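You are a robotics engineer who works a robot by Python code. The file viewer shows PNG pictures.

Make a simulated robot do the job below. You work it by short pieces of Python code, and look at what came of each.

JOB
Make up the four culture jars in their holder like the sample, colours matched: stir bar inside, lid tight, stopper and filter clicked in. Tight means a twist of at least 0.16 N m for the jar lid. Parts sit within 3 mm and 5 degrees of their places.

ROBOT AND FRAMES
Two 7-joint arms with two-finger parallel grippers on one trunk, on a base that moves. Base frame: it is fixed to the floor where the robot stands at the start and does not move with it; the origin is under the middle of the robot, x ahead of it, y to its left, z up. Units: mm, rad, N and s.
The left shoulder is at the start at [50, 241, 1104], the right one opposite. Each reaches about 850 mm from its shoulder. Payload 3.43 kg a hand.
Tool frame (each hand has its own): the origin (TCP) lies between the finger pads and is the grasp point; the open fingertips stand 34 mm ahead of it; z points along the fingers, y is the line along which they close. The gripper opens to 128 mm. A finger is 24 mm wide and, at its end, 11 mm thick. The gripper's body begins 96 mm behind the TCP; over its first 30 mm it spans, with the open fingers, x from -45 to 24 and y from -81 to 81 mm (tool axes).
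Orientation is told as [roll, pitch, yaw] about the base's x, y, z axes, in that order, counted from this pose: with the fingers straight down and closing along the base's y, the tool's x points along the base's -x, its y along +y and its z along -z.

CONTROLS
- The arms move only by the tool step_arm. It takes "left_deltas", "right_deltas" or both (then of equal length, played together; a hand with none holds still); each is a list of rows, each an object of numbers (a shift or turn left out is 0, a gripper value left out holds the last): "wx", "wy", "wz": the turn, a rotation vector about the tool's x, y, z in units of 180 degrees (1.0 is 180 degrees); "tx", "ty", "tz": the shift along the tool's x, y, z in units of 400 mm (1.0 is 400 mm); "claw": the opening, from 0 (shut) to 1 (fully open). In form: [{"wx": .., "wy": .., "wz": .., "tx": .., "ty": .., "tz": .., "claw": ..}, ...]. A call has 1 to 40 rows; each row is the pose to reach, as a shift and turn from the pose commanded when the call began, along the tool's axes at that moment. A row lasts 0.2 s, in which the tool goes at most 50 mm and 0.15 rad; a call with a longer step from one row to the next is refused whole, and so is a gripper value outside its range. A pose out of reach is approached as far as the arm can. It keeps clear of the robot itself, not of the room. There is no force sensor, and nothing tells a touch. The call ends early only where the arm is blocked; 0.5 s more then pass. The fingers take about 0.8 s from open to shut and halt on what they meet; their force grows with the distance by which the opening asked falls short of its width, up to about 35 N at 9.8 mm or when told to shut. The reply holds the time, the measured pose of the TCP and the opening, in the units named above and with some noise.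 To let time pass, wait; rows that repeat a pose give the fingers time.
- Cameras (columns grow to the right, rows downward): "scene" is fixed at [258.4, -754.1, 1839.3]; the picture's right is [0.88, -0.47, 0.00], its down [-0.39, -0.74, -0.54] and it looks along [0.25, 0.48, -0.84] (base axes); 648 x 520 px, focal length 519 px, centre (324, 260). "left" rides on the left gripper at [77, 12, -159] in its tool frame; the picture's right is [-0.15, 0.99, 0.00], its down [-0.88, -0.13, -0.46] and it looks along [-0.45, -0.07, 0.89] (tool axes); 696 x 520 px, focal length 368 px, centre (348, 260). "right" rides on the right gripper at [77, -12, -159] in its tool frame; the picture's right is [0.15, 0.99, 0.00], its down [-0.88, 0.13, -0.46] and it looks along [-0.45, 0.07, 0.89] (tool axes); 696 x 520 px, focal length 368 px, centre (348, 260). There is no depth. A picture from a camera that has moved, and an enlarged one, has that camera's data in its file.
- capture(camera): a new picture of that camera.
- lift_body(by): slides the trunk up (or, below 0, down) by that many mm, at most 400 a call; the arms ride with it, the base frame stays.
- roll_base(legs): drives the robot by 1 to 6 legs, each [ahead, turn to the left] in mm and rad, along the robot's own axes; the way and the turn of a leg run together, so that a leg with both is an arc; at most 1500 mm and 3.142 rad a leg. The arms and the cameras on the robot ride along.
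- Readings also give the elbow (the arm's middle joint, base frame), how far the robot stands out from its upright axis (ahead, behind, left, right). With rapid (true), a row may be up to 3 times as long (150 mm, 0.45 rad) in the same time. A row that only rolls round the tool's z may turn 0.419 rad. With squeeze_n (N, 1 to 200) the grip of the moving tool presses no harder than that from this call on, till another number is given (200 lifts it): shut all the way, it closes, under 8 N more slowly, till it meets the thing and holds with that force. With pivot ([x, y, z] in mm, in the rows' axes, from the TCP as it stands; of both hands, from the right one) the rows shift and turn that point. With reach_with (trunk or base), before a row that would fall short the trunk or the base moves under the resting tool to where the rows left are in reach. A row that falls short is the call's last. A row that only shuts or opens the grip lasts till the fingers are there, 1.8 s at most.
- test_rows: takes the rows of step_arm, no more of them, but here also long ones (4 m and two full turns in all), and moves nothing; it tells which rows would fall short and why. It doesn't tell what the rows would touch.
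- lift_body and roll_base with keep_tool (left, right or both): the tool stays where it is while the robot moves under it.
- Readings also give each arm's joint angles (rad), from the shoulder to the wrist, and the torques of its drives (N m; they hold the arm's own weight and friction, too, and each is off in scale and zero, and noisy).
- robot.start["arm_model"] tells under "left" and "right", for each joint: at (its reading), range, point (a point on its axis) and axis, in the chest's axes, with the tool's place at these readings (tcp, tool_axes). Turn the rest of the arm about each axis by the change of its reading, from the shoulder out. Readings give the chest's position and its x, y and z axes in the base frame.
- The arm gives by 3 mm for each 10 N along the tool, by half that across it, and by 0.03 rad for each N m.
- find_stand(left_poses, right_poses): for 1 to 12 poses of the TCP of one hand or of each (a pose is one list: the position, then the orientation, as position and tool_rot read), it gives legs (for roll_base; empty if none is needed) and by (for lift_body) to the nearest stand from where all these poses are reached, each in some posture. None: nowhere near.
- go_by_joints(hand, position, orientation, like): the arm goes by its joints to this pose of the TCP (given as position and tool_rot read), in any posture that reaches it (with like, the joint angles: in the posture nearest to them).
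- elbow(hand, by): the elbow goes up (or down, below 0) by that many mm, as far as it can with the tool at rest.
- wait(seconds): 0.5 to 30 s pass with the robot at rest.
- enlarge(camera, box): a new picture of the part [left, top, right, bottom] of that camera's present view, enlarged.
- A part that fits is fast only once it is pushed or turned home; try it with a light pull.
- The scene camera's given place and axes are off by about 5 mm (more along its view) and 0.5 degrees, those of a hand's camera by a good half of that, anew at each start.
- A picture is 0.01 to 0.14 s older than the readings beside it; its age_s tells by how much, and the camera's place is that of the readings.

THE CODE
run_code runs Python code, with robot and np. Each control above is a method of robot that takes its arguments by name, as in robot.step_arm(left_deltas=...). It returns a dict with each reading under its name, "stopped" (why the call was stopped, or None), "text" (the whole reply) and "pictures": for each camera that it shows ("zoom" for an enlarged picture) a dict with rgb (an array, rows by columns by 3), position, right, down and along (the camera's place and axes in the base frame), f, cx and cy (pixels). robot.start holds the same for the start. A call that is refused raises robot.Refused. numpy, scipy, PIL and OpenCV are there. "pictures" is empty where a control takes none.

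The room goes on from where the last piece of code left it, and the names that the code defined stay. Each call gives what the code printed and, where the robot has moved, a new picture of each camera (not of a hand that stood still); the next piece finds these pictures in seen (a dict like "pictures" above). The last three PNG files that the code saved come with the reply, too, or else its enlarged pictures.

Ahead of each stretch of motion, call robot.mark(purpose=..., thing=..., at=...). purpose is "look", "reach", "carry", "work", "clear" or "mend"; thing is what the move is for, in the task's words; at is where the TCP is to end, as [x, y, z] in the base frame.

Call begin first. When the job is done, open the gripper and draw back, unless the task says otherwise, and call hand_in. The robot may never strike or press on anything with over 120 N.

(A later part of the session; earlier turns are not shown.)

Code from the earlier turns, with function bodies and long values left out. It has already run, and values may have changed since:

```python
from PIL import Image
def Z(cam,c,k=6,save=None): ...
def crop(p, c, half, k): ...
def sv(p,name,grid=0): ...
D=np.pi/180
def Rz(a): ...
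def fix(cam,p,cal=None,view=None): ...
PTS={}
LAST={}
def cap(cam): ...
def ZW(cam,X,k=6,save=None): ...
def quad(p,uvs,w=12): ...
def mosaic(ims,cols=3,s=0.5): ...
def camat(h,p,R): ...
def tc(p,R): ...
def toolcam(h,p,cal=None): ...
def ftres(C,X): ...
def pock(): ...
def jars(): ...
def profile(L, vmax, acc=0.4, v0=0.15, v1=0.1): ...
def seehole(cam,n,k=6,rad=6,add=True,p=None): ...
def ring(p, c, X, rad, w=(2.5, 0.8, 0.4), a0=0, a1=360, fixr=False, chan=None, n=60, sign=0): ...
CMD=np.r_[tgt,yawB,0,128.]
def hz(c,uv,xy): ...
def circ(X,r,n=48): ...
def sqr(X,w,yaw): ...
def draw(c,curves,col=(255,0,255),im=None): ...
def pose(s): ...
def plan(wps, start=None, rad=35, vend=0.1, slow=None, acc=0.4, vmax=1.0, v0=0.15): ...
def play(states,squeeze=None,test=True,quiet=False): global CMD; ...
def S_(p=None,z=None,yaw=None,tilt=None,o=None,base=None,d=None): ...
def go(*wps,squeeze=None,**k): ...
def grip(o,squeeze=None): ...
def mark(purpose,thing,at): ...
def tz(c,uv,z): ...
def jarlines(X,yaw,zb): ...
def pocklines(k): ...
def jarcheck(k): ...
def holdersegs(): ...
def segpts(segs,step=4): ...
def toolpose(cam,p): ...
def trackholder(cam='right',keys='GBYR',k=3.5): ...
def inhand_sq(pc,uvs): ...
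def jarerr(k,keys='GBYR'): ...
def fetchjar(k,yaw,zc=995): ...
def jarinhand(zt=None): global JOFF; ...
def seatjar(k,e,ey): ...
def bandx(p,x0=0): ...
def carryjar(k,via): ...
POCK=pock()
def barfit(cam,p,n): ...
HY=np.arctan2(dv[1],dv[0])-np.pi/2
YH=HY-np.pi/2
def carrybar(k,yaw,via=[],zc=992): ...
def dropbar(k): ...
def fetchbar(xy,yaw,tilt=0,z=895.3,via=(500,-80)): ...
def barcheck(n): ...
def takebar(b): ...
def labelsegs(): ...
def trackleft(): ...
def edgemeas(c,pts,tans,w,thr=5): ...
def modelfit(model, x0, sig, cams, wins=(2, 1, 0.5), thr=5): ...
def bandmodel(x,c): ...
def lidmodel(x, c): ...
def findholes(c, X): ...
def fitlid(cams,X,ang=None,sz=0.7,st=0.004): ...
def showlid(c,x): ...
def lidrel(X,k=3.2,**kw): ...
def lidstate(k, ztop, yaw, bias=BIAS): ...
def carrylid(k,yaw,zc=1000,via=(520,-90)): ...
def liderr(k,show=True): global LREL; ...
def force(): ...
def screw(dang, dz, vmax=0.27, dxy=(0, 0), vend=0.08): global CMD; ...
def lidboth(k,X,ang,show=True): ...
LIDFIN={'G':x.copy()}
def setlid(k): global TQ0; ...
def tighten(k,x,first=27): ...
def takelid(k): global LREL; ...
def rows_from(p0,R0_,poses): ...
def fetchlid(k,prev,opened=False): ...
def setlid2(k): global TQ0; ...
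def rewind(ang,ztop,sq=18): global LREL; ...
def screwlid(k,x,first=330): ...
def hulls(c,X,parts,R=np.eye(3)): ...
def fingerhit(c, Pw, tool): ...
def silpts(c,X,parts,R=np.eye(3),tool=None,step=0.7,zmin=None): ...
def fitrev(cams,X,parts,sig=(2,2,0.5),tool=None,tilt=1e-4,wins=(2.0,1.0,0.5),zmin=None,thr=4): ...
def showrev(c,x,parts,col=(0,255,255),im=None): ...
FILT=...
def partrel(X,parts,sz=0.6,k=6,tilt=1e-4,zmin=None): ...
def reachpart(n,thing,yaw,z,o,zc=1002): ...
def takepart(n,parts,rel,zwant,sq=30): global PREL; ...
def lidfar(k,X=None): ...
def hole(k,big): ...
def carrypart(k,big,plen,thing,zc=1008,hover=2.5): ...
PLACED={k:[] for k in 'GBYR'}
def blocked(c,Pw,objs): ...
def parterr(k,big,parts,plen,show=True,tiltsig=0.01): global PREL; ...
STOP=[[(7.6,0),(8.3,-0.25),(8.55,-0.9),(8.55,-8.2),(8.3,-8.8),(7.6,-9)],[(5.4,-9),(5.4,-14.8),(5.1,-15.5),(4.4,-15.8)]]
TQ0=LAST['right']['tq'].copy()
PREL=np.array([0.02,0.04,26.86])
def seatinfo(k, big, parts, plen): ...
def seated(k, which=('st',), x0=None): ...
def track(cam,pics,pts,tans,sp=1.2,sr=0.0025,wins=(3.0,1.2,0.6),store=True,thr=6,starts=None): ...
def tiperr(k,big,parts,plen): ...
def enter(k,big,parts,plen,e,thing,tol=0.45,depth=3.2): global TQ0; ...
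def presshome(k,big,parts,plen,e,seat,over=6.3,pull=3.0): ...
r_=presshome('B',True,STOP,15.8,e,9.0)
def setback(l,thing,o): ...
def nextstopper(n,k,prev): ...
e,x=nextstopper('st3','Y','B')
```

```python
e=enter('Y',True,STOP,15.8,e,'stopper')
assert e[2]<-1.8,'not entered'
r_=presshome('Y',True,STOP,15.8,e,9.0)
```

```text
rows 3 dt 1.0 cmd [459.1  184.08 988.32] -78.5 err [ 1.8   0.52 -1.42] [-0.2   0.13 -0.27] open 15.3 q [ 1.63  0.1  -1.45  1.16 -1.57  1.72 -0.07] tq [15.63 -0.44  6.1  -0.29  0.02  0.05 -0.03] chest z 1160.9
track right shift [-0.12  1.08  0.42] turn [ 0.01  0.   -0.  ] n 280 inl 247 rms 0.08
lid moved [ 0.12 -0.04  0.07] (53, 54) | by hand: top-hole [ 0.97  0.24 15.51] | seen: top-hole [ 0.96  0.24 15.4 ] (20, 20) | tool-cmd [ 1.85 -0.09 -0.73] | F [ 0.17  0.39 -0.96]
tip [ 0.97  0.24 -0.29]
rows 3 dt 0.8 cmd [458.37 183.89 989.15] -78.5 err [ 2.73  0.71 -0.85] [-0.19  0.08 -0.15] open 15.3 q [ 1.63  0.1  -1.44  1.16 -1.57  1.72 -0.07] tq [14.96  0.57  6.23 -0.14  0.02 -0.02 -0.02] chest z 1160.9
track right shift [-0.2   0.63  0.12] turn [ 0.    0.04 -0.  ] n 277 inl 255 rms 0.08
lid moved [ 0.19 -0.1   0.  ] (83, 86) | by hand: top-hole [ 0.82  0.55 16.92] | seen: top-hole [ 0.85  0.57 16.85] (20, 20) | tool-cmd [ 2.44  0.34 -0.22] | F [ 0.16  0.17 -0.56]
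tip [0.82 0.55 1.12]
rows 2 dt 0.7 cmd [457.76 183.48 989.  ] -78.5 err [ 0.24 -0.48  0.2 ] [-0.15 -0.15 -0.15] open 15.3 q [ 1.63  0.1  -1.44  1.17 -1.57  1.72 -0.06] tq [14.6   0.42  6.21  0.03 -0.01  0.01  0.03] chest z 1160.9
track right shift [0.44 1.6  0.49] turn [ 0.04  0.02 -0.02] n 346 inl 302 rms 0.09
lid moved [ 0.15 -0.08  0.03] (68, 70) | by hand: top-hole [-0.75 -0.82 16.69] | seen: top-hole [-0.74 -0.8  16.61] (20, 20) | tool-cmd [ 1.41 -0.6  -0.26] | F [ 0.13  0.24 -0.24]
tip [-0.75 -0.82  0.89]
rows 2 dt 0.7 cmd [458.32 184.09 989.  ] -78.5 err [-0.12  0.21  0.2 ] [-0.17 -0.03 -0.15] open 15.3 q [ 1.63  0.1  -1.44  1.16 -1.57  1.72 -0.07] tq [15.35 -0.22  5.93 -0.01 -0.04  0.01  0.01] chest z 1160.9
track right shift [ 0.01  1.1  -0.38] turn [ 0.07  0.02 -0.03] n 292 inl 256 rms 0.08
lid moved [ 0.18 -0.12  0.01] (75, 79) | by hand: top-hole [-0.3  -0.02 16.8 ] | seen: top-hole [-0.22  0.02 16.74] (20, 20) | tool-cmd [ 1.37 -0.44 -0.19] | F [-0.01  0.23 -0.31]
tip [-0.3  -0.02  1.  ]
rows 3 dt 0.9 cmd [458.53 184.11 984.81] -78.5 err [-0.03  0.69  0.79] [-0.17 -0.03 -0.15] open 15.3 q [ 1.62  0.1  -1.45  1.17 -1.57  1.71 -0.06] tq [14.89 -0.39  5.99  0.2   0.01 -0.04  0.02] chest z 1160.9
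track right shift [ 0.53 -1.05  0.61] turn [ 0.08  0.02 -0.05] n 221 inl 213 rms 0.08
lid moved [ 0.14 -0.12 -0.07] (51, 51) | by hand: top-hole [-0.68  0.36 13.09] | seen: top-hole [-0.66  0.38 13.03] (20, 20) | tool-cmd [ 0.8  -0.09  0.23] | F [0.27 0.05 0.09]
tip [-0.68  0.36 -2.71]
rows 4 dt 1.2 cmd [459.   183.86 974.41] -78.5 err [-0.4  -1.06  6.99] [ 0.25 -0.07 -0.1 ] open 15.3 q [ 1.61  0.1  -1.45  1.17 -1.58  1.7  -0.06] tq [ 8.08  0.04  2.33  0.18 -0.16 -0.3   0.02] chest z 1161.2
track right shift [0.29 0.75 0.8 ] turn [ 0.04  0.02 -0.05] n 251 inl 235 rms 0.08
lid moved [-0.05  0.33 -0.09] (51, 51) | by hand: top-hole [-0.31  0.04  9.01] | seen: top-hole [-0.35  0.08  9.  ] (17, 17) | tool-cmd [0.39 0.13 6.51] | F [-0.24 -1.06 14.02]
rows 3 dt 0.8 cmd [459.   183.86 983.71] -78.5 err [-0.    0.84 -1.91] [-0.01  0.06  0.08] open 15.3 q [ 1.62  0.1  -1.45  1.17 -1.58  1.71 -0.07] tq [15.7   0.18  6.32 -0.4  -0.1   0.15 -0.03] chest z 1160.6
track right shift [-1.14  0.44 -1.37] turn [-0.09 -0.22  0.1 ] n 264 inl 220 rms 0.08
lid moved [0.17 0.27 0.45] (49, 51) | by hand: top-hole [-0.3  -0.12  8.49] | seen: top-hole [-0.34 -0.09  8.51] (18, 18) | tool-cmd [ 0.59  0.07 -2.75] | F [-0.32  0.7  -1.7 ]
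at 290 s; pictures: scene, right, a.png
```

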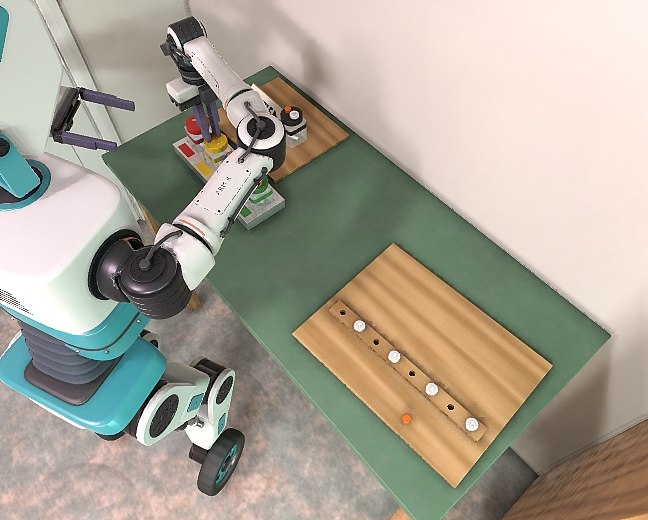

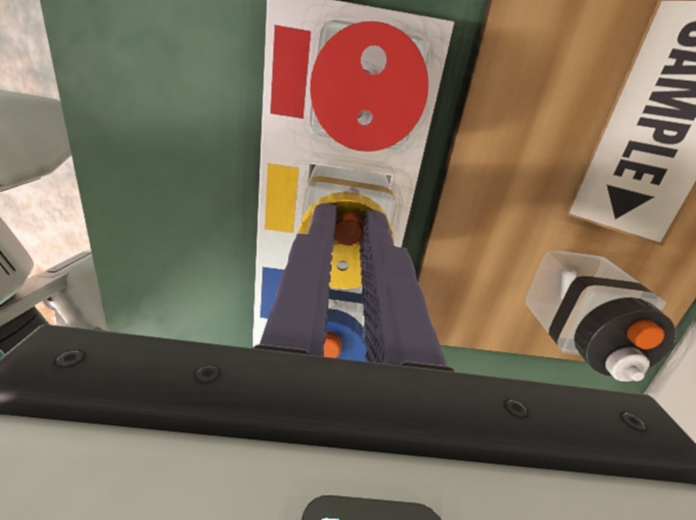

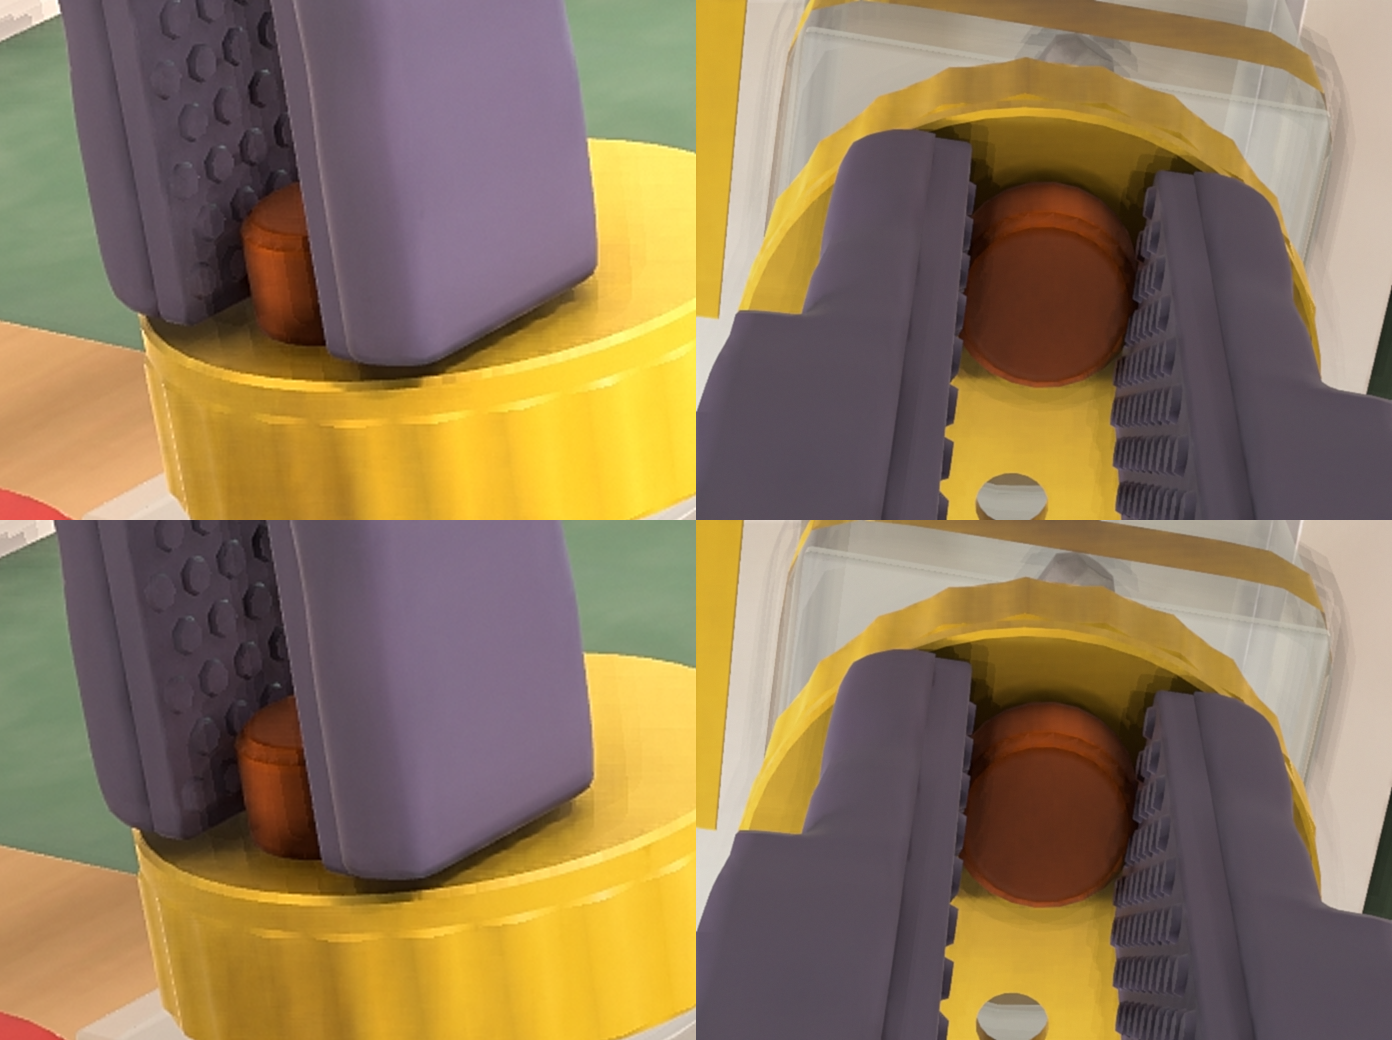

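```python
setback(r_[2],'stopper',26)
BIAS=np.array([1.0,0.1,-0.3])
e,x=nextstopper('st4','R','Y')
```

```text
rows 3 dt 1.0 cmd [458.9  183.69 982.56] -78.5 err [ 0.3   1.01 -0.36] [-0.02  0.11 -0.04] open 26.4 q [ 1.62  0.1  -1.45  1.17 -1.58  1.71 -0.07] tq [15.44 -0.17  5.94  0.31  0.   -0.01  0.01] chest z 1160.8
rows 25 dt 5.5 cmd [ 523.   -592.16  902.3 ] -78.5 err [ 1.7  -1.64 -1.1 ] [0.09 0.14 0.19] open 31.2 q [ 1.54  2.26 -1.65  1.71 -1.56  1.47 -1.69] tq [-2.56  0.34  6.57 -0.19 -0.07 -0.07 -0.01] chest z 1164.7
part [ 523.97 -592.49  873.23] [-0. -0.] (100, 100) in tool [ 2.17 -0.87 27.81]
rows 2 dt 1.0 cmd [ 522.06 -591.03  901.98] -78.5 err [ 1.04 -0.97  0.42] [-0.02  0.11  0.19] open 15.4 q [ 1.56  2.27 -1.65  1.72 -1.58  1.48 -1.69] tq [-3.6  -0.27  6.53 -0.28 -0.04  0.02  0.  ] chest z 1164.3
part [ 523.25 -591.54  874.26] [-0.  0.] (38, 38) in tool [ 0.19  0.   28.04]
Y st above lid 8.69 radial 12.86 az 102.9 tilt [-0.   -0.21] (171, 196) lid [462.61 171.55 945.88] (123, 129)
R [445.75 251.99 945.78] ang -258.2 (194, 221) vs pocket [0.1  0.26]
rows 27 dt 5.7 cmd [442.12 264.43 993.12] -78.5 err [ 1.98  1.27 -1.72] [0.09 0.14 0.19] open 15.4 q [ 1.67 -0.29 -1.46  0.54 -1.59  1.69 -0.31] tq [15.04  1.04  3.44  0.32 -0.05 -0.04  0.03] chest z 1162.7
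track right shift [0.49 0.33 0.14] turn [-0.01 -0.13  0.03] n 271 inl 230 rms 0.08
lid moved [-0.16  0.02  0.03] (56, 58) | part (47, 48) tilt [-0.02  0.02] in tool [-0.07 -0.03 28.91] | TIP-HOLE [0.28 0.93 1.19] | tool-cmd [ 1.15  1.32 -1.41]
at 303 s; pictures: scene, right, a.png
```

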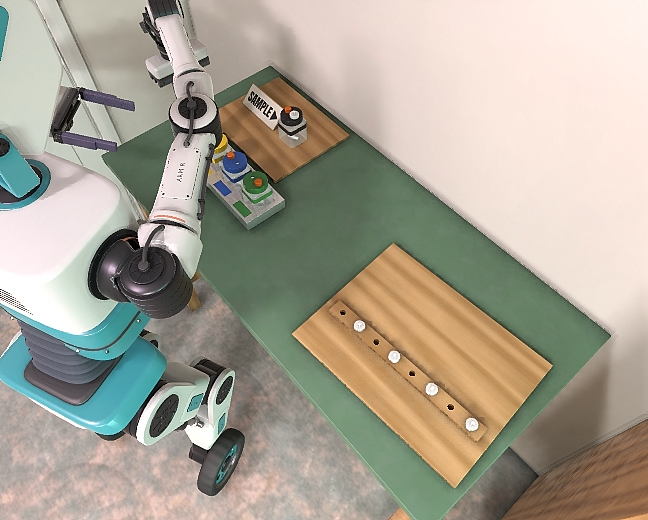

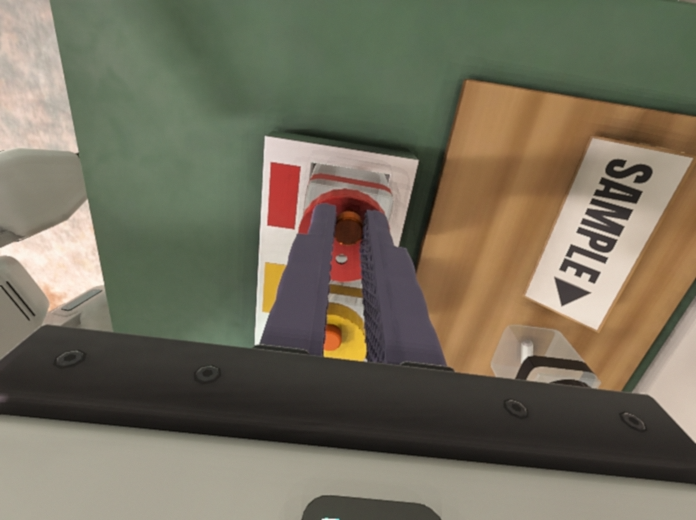

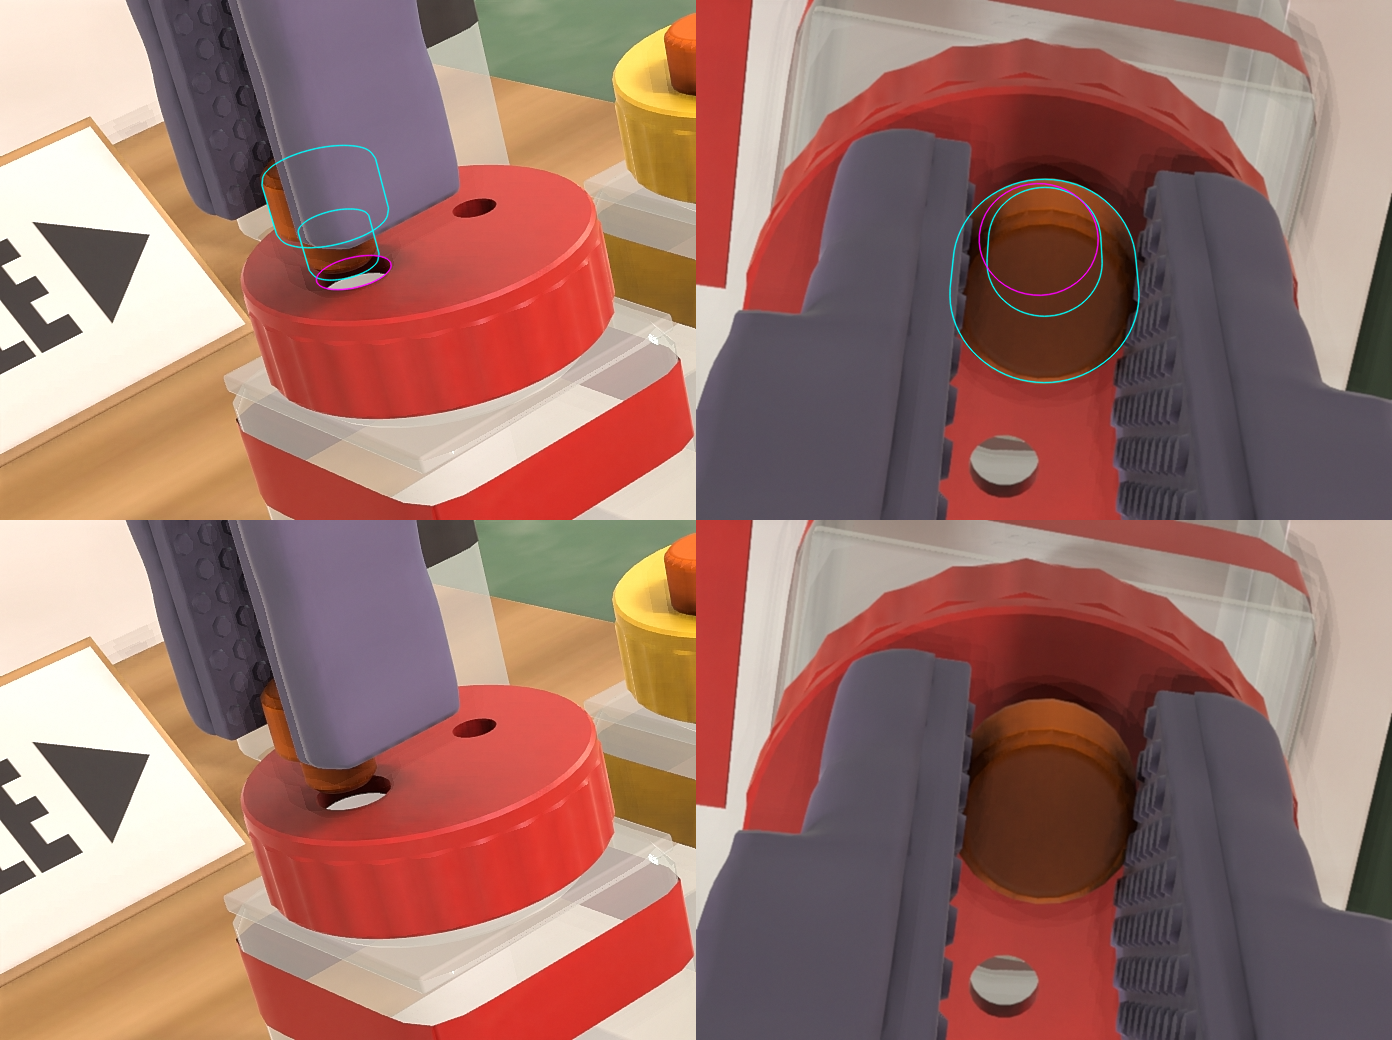

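```python
PREL=PREL+[0.42,-0.06,-1.0]
TCM=np.array([1.1,0.2,0])
def seatinfo(k,big,parts,plen):
    global TMC
    trackleft();p0=cap('right');tp,R=toolpose('right',p0);X=tp+R@PREL;tool=(tp,R,LAST['right']['o']);objs=[(X,parts)]+PLACED[k];x0=LIDFIN[k]
    cl=fix('left',ZW('left',hole(k,big)+[0,0,2],6))
    def lmod(x,c):
        P_,T=lidmodel(x,c);v=(c['position']-x0[:3]);v[2]=0;v/=np.linalg.norm(v);a0=np.arctan2(v[1],v[0]);A=a0+np.linspace(-1.4,1.4,40)
        U=np.stack([np.cos(A),np.sin(A),0*A],1);Tn=np.stack([-np.sin(A),np.cos(A),0*A],1)
        return np.vstack([P_[:64],x[:3]-27.3*U,x[:3]+28.1*U-[0,0,16]]),np.vstack([T[:64],Tn,Tn])
    P0,_=lmod(x0,cl);keep=~(fingerhit(cl,P0,tool)|blocked(cl,P0,objs))
    xl,ql=modelfit(lambda x,c:[a[keep] for a in lmod(x,c)],x0,[.3,.3,2,0.006,1e-4,1e-4],[cl],wins=(2.5,1.0,0.5),thr=3)
    pl_=ZW('right',xl[:3],3.2);cr=fix('right',pl_);P_,T=lidmodel(xl,cr);kp=~(fingerhit(cr,P_,tool)|blocked(cr,P_,objs))
    Pl,Tl=segpts(labelsegs(),5);kl=~fingerhit(cr,Pl,tool)
    track('right',[pl_,ZW('right',POCK[k]-Rz(HY)@[45,0,0],3)],np.vstack([P_[kp],P_[kp],Pl[kl]]),np.vstack([T[kp],T[kp],Tl[kl]]),wins=(2.5,1.0,0.5),thr=3)
    pr=Z('right',(348,225),6 if big else 5);cr=fix('right',pr);tp,R=toolpose('right',pr);tool=(tp,R,tool[2])
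    h=xl[:3]+(13 if big else -12)*np.array([np.cos(xl[3]),np.sin(xl[3]),0]);X=tp+R@PREL
    head=parts[:1] if big else parts[:2]
    x,q=fitrev([cl,cr],X,head,sig=(0.5,0.5,1.5),tool=tool,wins=(1.5,0.8,0.4),zmin=X[2]-(6 if big else 12))
    TMC=tp-CMD[:3]
    print('lid moved',xl[:3]-x0[:3],ql,'| by hand: top-hole',X-h,'| seen: top-hole',x[:3]-h,q,'| tool-cmd',TMC,'| F',force())
    a=crop(cl,(348,250),(174,130),2);sv(mosaic([a,showrev(a,np.r_[X,0,0],parts),cr],3,0.7),'a.png')
    return X-h,x[:3]-h,xl[:3]-x0[:3]
def enter(k,big,parts,plen,thing,depth=3.2):
    global TQ0
    TQ0=LAST['right']['tq'].copy()
    e=tiperr(k,big,parts,plen)
    pred=lambda e,w: (e-w*(TMC-TCM))[:2]     # what the offset will be once the passing error has faded
    for i in range(3):
        if e[2]<1.9 and np.linalg.norm(pred(e,0.3))<0.75: break
        go(S_(d=np.r_[-pred(e,0.5),-(e[2]-1.3)]),vmax=0.025)
        e=tiperr(k,big,parts,plen);print('tip',e)
    mark('work',thing,S_(d=[0,0,-9]))
    c=np.r_[-pred(e,0.35),0]
    go(S_(d=c+[0,0,-0.3]),S_(d=c+[0,0,-(e[2]+depth)]),rad=0.2,vmax=0.04)
    e=tiperr(k,big,parts,plen);print('tip',e)
    return e
e=enter('R',True,STOP,15.8,'stopper')
```

```text
track right shift [1.08 0.18 0.35] turn [ 0.06  0.06 -0.07] n 266 inl 234 rms 0.08
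lid moved [ 0.36 -0.2  -0.12] (100, 105) | by hand: top-hole [ 0.1   1.44 18.37] | seen: top-hole [ 0.28  1.18 16.59] (15, 15) | tool-cmd [ 1.75  1.17 -1.18] | F [0. 0. 0.]
rows 2 dt 0.6 cmd [442.35 263.47 991.85] -78.5 err [ 0.75  0.53 -1.55] [0.09 0.14 0.19] open 15.4 q [ 1.66 -0.28 -1.46  0.56 -1.59  1.69 -0.3 ] tq [15.09  0.31  3.59 -0.19  0.05 -0.01 -0.04] chest z 1162.7
track right shift [0.99 0.51 1.39] turn [ 0.06  0.   -0.04] n 256 inl 216 rms 0.08
lid moved [ 0.39 -0.22 -0.09] (71, 75) | by hand: top-hole [ 0.47 -0.2  17.17] | seen: top-hole [ 0.67 -0.33 15.66] (16, 19) | tool-cmd [ 1.98  0.45 -1.08] | F [ 0.41  0.05 -0.25]
tip [ 0.47 -0.2   1.37]
rows 3 dt 1.0 cmd [442.19 263.77 987.28] -78.5 err [-0.09 -0.37 -0.68] [-0.02  0.11  0.19] open 15.4 q [ 1.66 -0.28 -1.46  0.56 -1.6   1.68 -0.3 ] tq [14.98  0.96  3.4   0.43 -0.02 -0.02  0.04] chest z 1162.7
track right shift [-0.03  1.18  0.35] turn [ 0.09  0.04 -0.08] n 223 inl 205 rms 0.09
lid moved [ 0.35 -0.18 -0.04] (57, 60) | by hand: top-hole [ 0.24 -0.01 12.89] | seen: top-hole [ 0.4   0.18 12.1 ] (16, 19) | tool-cmd [ 1.81  0.4  -0.74] | F [0.12 0.07 0.14]
tip [ 0.24 -0.01 -2.91]
at 304 s; pictures: scene, right, a.png
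```

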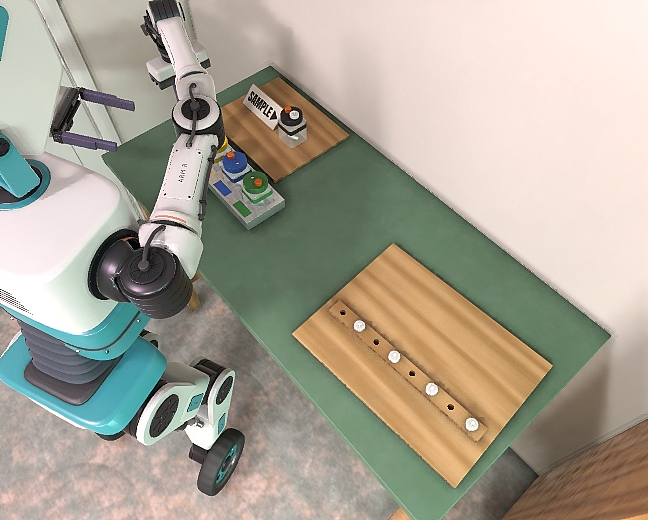

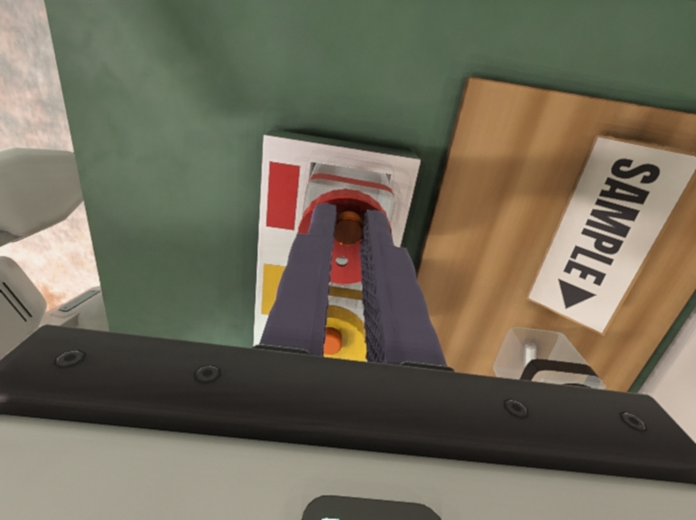

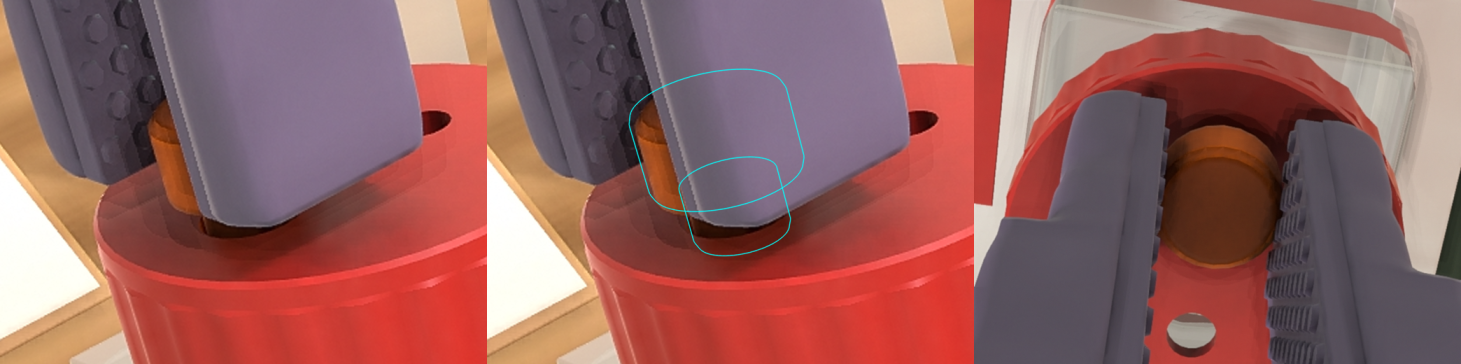

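```python
r_=presshome('R',True,STOP,15.8,e,9.0,pull=3.8)
```

```text
rows 4 dt 1.0 cmd [442.02 263.77 977.09] -78.5 err [ 1.08 -1.07  4.51] [0.45 0.09 0.25] open 15.5 q [ 1.65 -0.26 -1.47  0.59 -1.6   1.67 -0.28] tq [ 8.71  0.66  1.38 -0.68 -0.1   0.66 -0.04] chest z 1162.4
track right shift [-0.8   1.43  1.13] turn [ 0.06  0.06 -0.05] n 239 inl 217 rms 0.08
lid moved [ 0.17 -0.15  0.15] (50, 52) | by hand: top-hole [-0.03  0.27  9.18] | seen: top-hole [ 0.15 -0.04  7.22] (15, 15) | tool-cmd [1.39 0.55 5.93] | F [ 0.11  2.47 11.38]
rows 3 dt 0.9 cmd [442.02 263.77 987.19] -78.5 err [ 0.18  0.13 -1.19] [0.16 0.09 0.19] open 15.4 q [ 1.66 -0.26 -1.46  0.59 -1.6   1.68 -0.28] tq [15.98  0.92  4.09  0.27  0.13  0.21  0.06] chest z 1162.1
track right shift [-0.13  0.09  1.74] turn [ 0.02 -0.1   0.01] n 175 inl 131 rms 0.08
lid moved [-0.09  0.01  1.7 ] (22, 35) | by hand: top-hole [ 0.84 -2.84 13.52] | seen: top-hole [ 1.1  -2.94 12.1 ] (17, 17) | tool-cmd [ 2.01 -2.23  1.72] | F [ 0.8   0.87 -2.73]
at 306 s; pictures: scene, a.png
```

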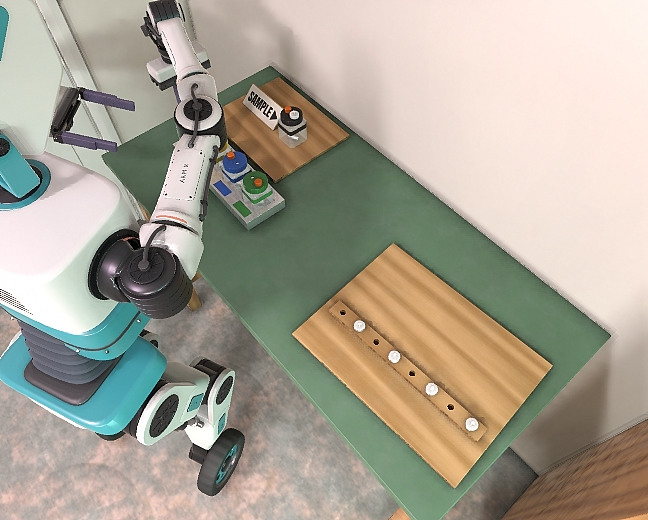

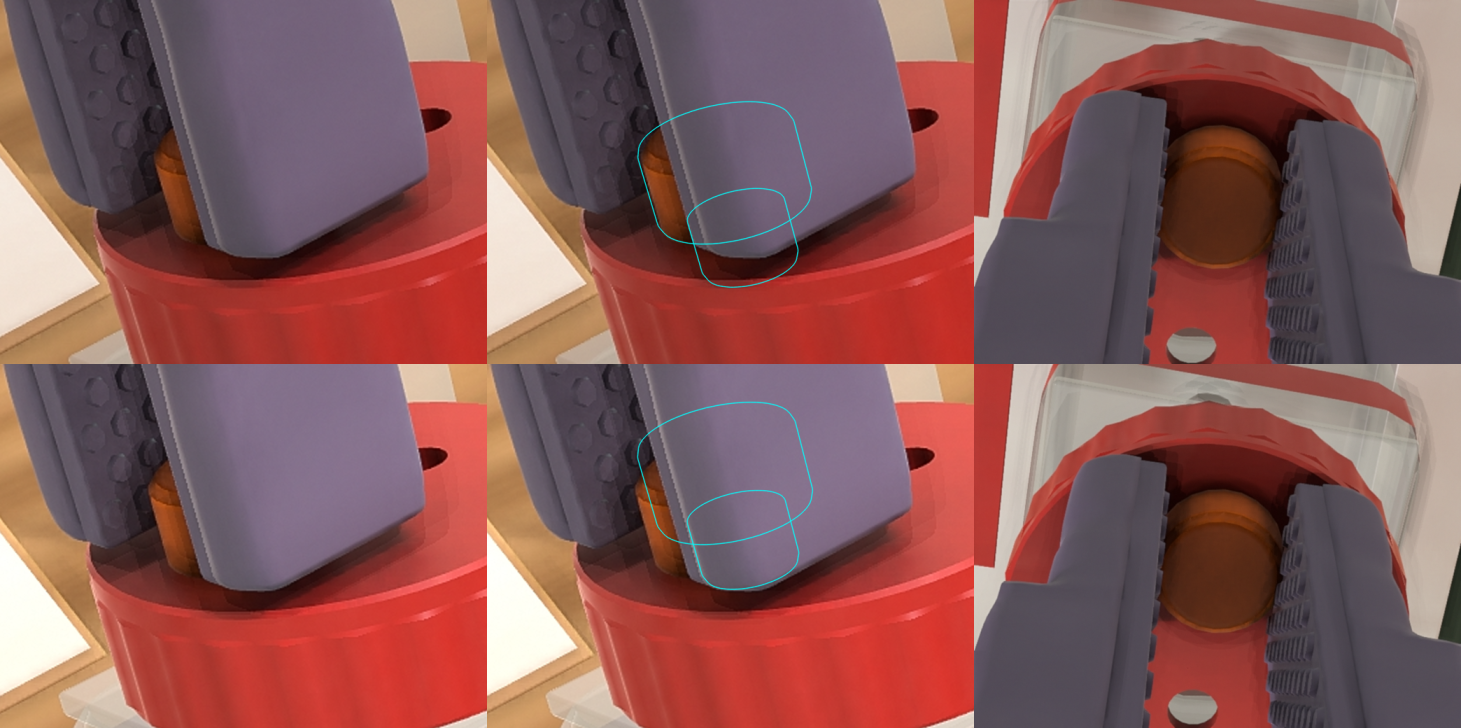

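```python
setback(np.array([0,0.3,2.6]),'stopper',26)
PLACED['R'].append((hole('R',True)+[0,0,9],STOP[:1]))
reachpart('f1','filter',YH,905.3,38,zc=1008)
x,rel,c=partrel(PTS['f1'],FILT)
sv(mosaic([showrev(c,x,FILT),crop(ZW('left',PTS['f1']),(348,260),(116,87),3)],2,1),'a.png')
trackleft();ims=seated('R')+seated('Y');sv(mosaic(ims,2,1),'b.png')
```

```text
rows 3 dt 1.2 cmd [442.02 263.59 983.89] -78.5 err [-1.02  0.51 -1.39] [ 0.18 -0.02  0.19] open 26.0 q [ 1.65 -0.26 -1.47  0.6  -1.6   1.68 -0.28] tq [15.67 -0.1   3.94 -0.16 -0.01  0.01 -0.02] chest z 1162.2
rows 22 dt 4.9 cmd [ 540.99 -388.27  905.3 ] -78.5 err [-0.69 -0.53 -1.3 ] [ 0.18 -0.02  0.19] open 38.6 q [ 1.39  1.97 -1.52  2.12 -1.57  1.43 -0.99] tq [ 1.06  2.27  6.16 -0.11  0.06 -0.01  0.  ] chest z 1162.9
part [ 541.71 -387.14  884.93] [-0. -0.] (106, 122) in tool [-0.02 -0.47 19.19]
R st above lid 8.60 radial 12.93 az 101.5 tilt [0.02 0.14] (103, 180) lid [445.54 252.   946.  ] (120, 133)
Y st above lid 8.65 radial 12.92 az 102.5 tilt [0.23 0.42] (151, 184) lid [462.66 171.54 945.99] (117, 130)
at 312 s; pictures: scene, right, a.png, b.png
```

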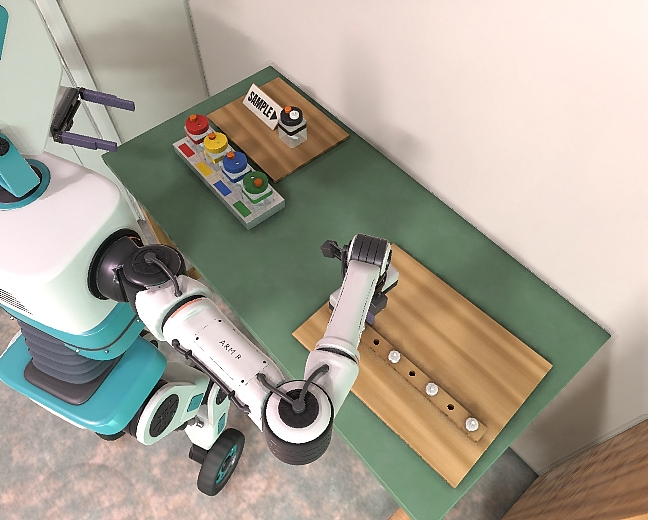

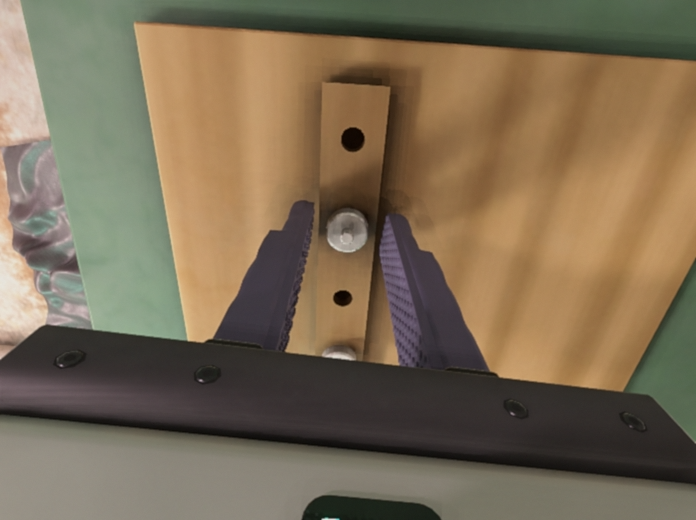

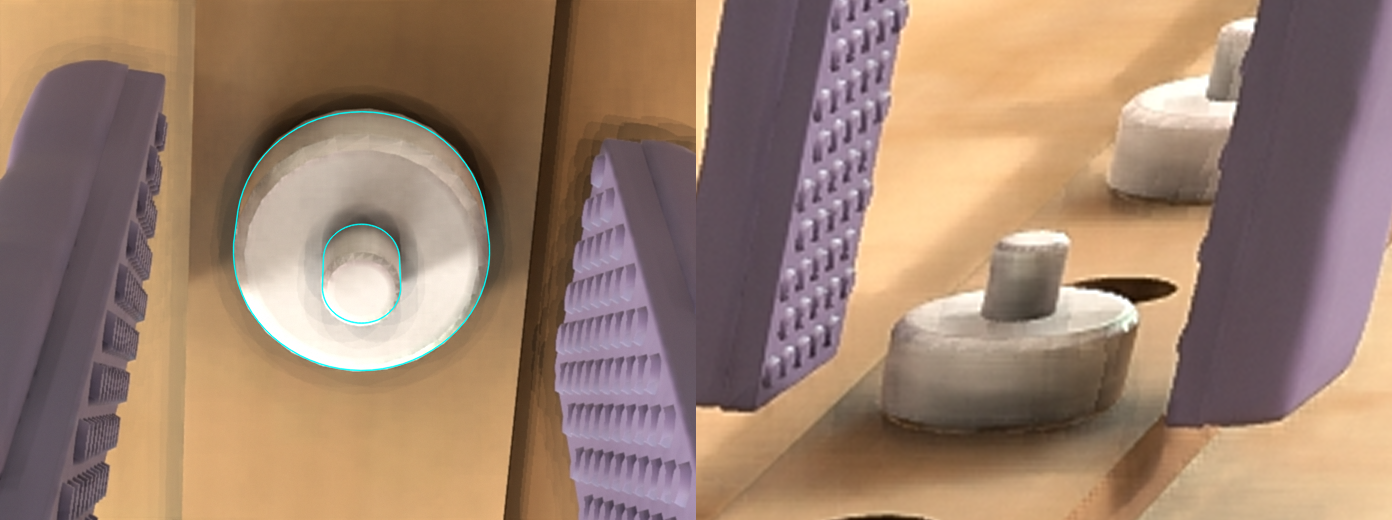

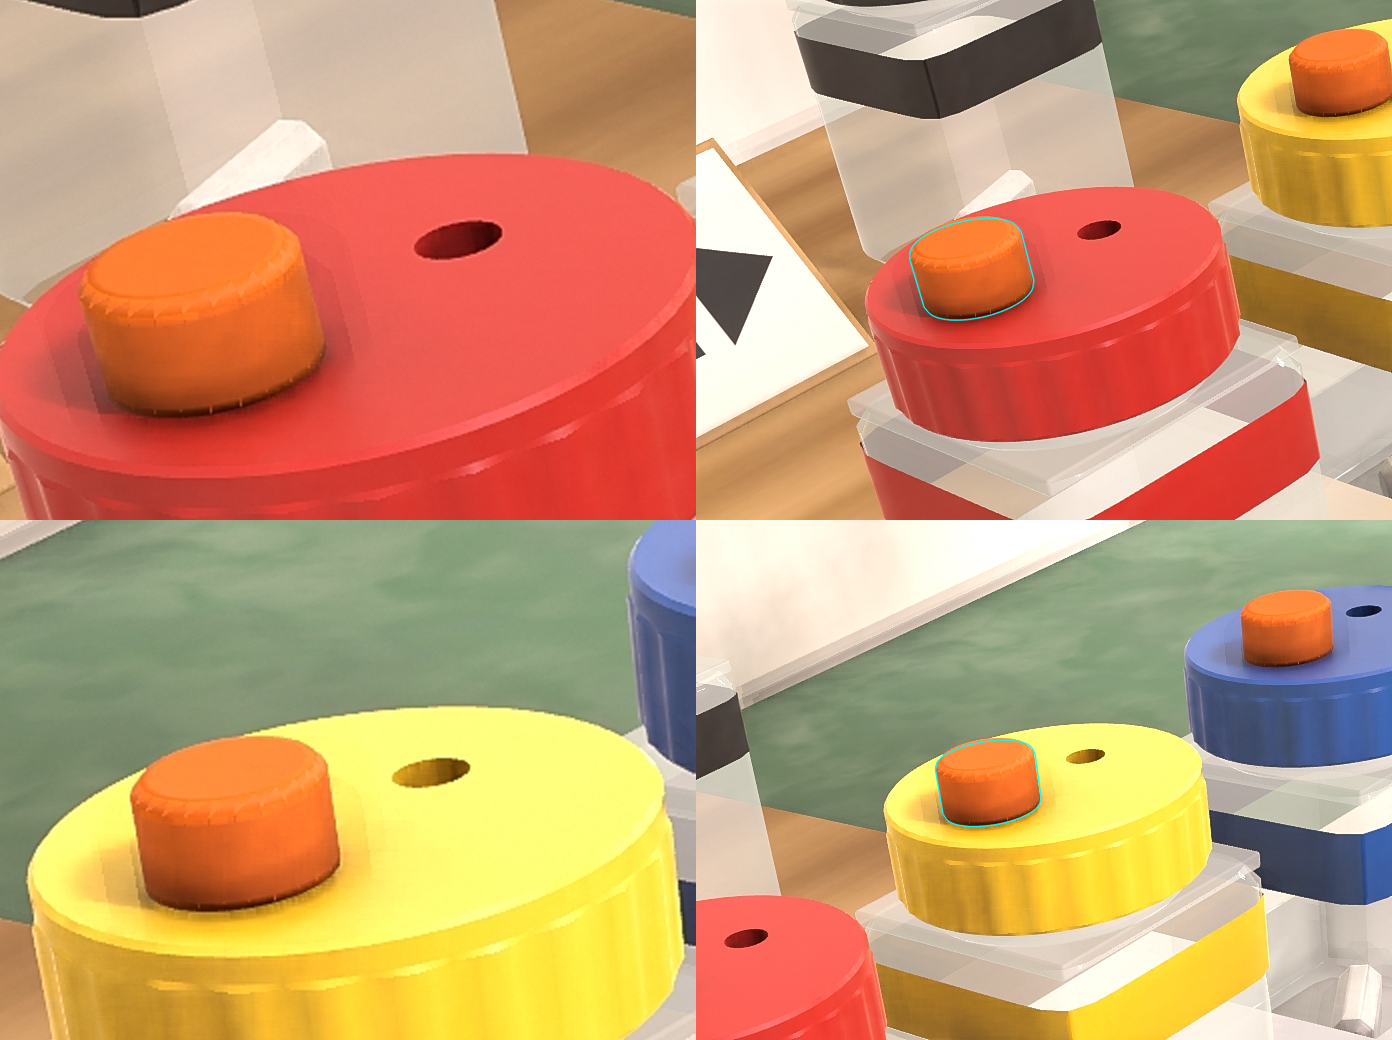

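```python
FILT=[[(2.7,0),(3.25,-0.25),(3.5,-0.8),(3.5,-7)],[(10.5,-7),(11.25,-7.3),(11.55,-8.0),(11.55,-14.8),(11.25,-15.5),(10.5,-15.8)]]
x,rel,c=partrel(PTS['f1'],FILT)
takepart('f1',FILT,rel,20.0);im=np.array(Image.open('a.png'));sv(im,'b.png')
assert 20<LAST['right']['o']<24
def relid(k):
    # the lid's present place, with its stopper on
    x0=LIDFIN[k].copy();cl=fix('left',ZW('left',x0[:3],6));cs=fix('scene',ZW('scene',x0[:3],6))
    def lmod(x,c):
        P_,T=lidmodel(x,c)
        if c is cs: return P_[36:],T[36:]
        v=(c['position']-x0[:3]);v[2]=0;v/=np.linalg.norm(v);A=np.arctan2(v[1],v[0])+np.linspace(-1.4,1.4,40)
        U=np.stack([np.cos(A),np.sin(A),0*A],1);Tn=np.stack([-np.sin(A),np.cos(A),0*A],1)
        return np.vstack([P_[36:64],P_[36:64],x[:3]-27.3*U,x[:3]+28.1*U-[0,0,16]]),np.vstack([T[36:64],T[36:64],Tn,Tn])
    keep={id(c):~blocked(c,lmod(x0,c)[0],PLACED[k]) for c in (cl,cs)}
    x,q=modelfit(lambda x,c:[a[keep[id(c)]] for a in lmod(x,c)],x0,[2,2,1,0.05,1e-4,1e-4],[cl,cs],wins=(2,1.0,0.5),thr=3)
    print(k,'lid',x[:3],'ang %.1f'%(x[3]/D),q,'change',x[:3]-x0[:3]);LIDFIN[k]=x;PLACED[k][0]=(hole(k,True)+[0,0,9],STOP[:1])
trackleft()
for k in 'GBYR': relid(k)
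carrypart('G',False,26,'filter',hover=3.0,zc=1014)
trackleft();cl=fix('left',ZW('left',hole('G',False)+[0,0,10],6));sv(crop(cl,(348,260),(174,130),3),'a.png',50)
```

```text
part [ 541.94 -387.76  883.39] [-0. -0.] (125, 125) in tool [-0.67 -0.37 20.73]
rows 2 dt 1.1 cmd [ 540.78 -388.73  904.72] -78.5 err [ 0.72 -0.87 -0.42] [0.16 0.09 0.19] open 21.4 q [ 1.39  1.97 -1.52  2.12 -1.57  1.43 -0.99] tq [ 1.05  2.08  6.07 -0.15  0.01  0.01  0.04] chest z 1162.9
part [ 542.64 -388.52  883.54] [0. 0.] (68, 68) in tool [ 0.81 -0.   19.54]
G lid [495.53  10.98 945.84] ang -439.7 (165, 193) change [0.32 0.31 0.06]
B lid [478.28  91.05 945.88] ang -257.0 (190, 212) change [-0.43 -0.09  0.06]
Y lid [462.7  171.53 945.93] ang -257.3 (191, 214) change [ 0.51 -0.07  0.1 ]
R lid [445.58 252.01 945.95] ang -257.8 (191, 215) change [-0.17  0.02  0.17]
rows 17 dt 3.7 cmd [492.55  21.89 994.68] -78.5 err [-0.95  1.41 -0.38] [ 0.18 -0.02  0.19] open 21.4 q [ 1.62  0.65 -1.43  1.78 -1.5   1.73  0.  ] tq [12.42 -0.01  6.52 -0.48 -0.01  0.    0.  ] chest z 1165.8
at 317 s; pictures: scene, right, b.png, a.png
```

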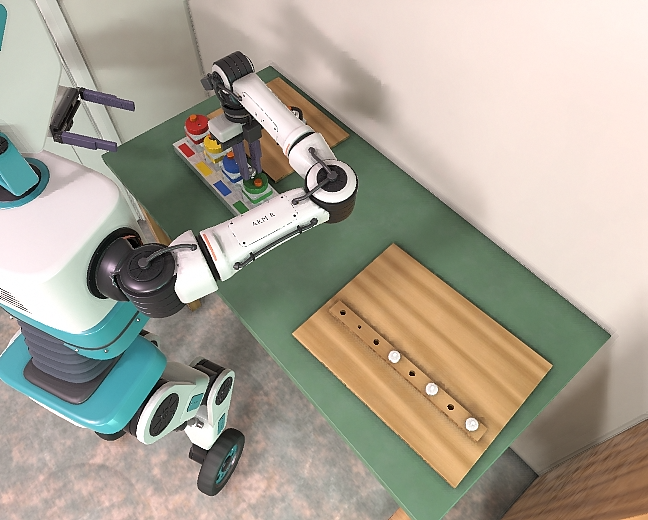

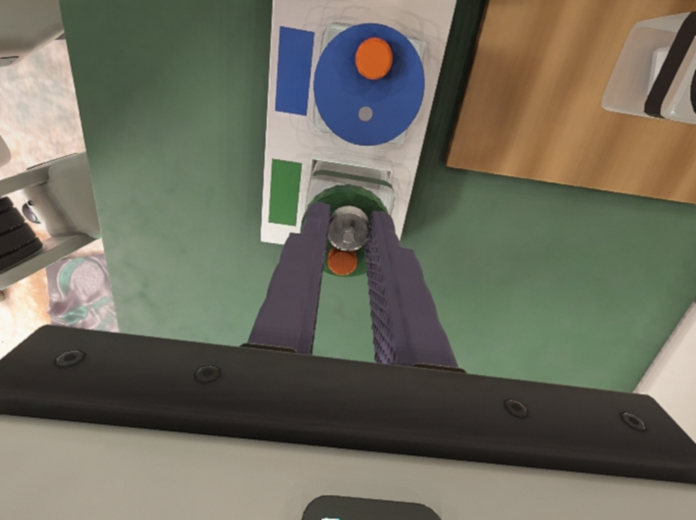

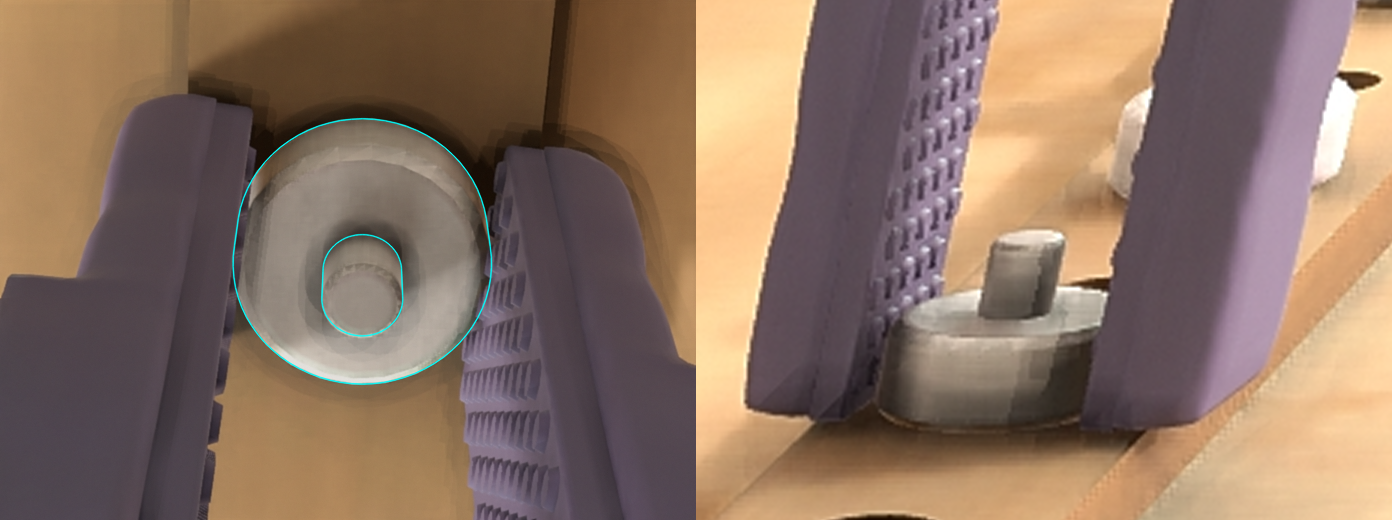

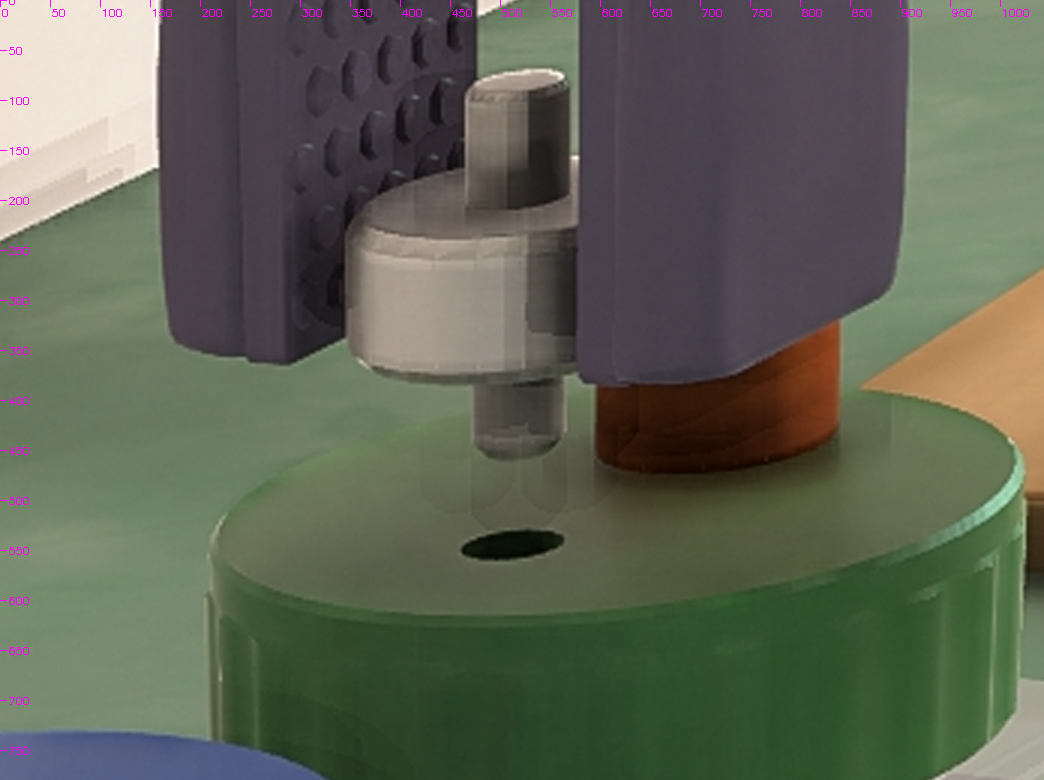

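```python
c3=crop(cl,(348,260),(174,130),3);h=hole('G',False)
zt,zb=hz(c3,(517,82),h),hz(c3,(519,450),h);print(zt,zb,zt-zb,zb-h[2])
FL=float(np.round(zt-zb,1))
FILT=FILT[:2]+[[(3.2,-15.8),(3.2,-FL+0.9),(2.95,-FL+0.25),(2.4,-FL)]]
e,x=parterr('G',False,FILT,FL,tiltsig=0.01)
```

```text
974.9047545748933 951.9341358397644 22.970618735128937 6.0951211796630105
track right shift [-0.72  0.63 -0.39] turn [-0.02 -0.02 -0.  ] n 173 inl 169 rms 0.06
lid moved [-0.05  0.09  0.01] (45, 45) | part (97, 105) tilt [ 0.94 -0.14] in tool [ 0.88 -0.09 18.99] | TIP-HOLE [-1.11  0.99  6.72] | tool-cmd [-0.12  0.76 -0.13]
at 317 s; pictures: a.png
```

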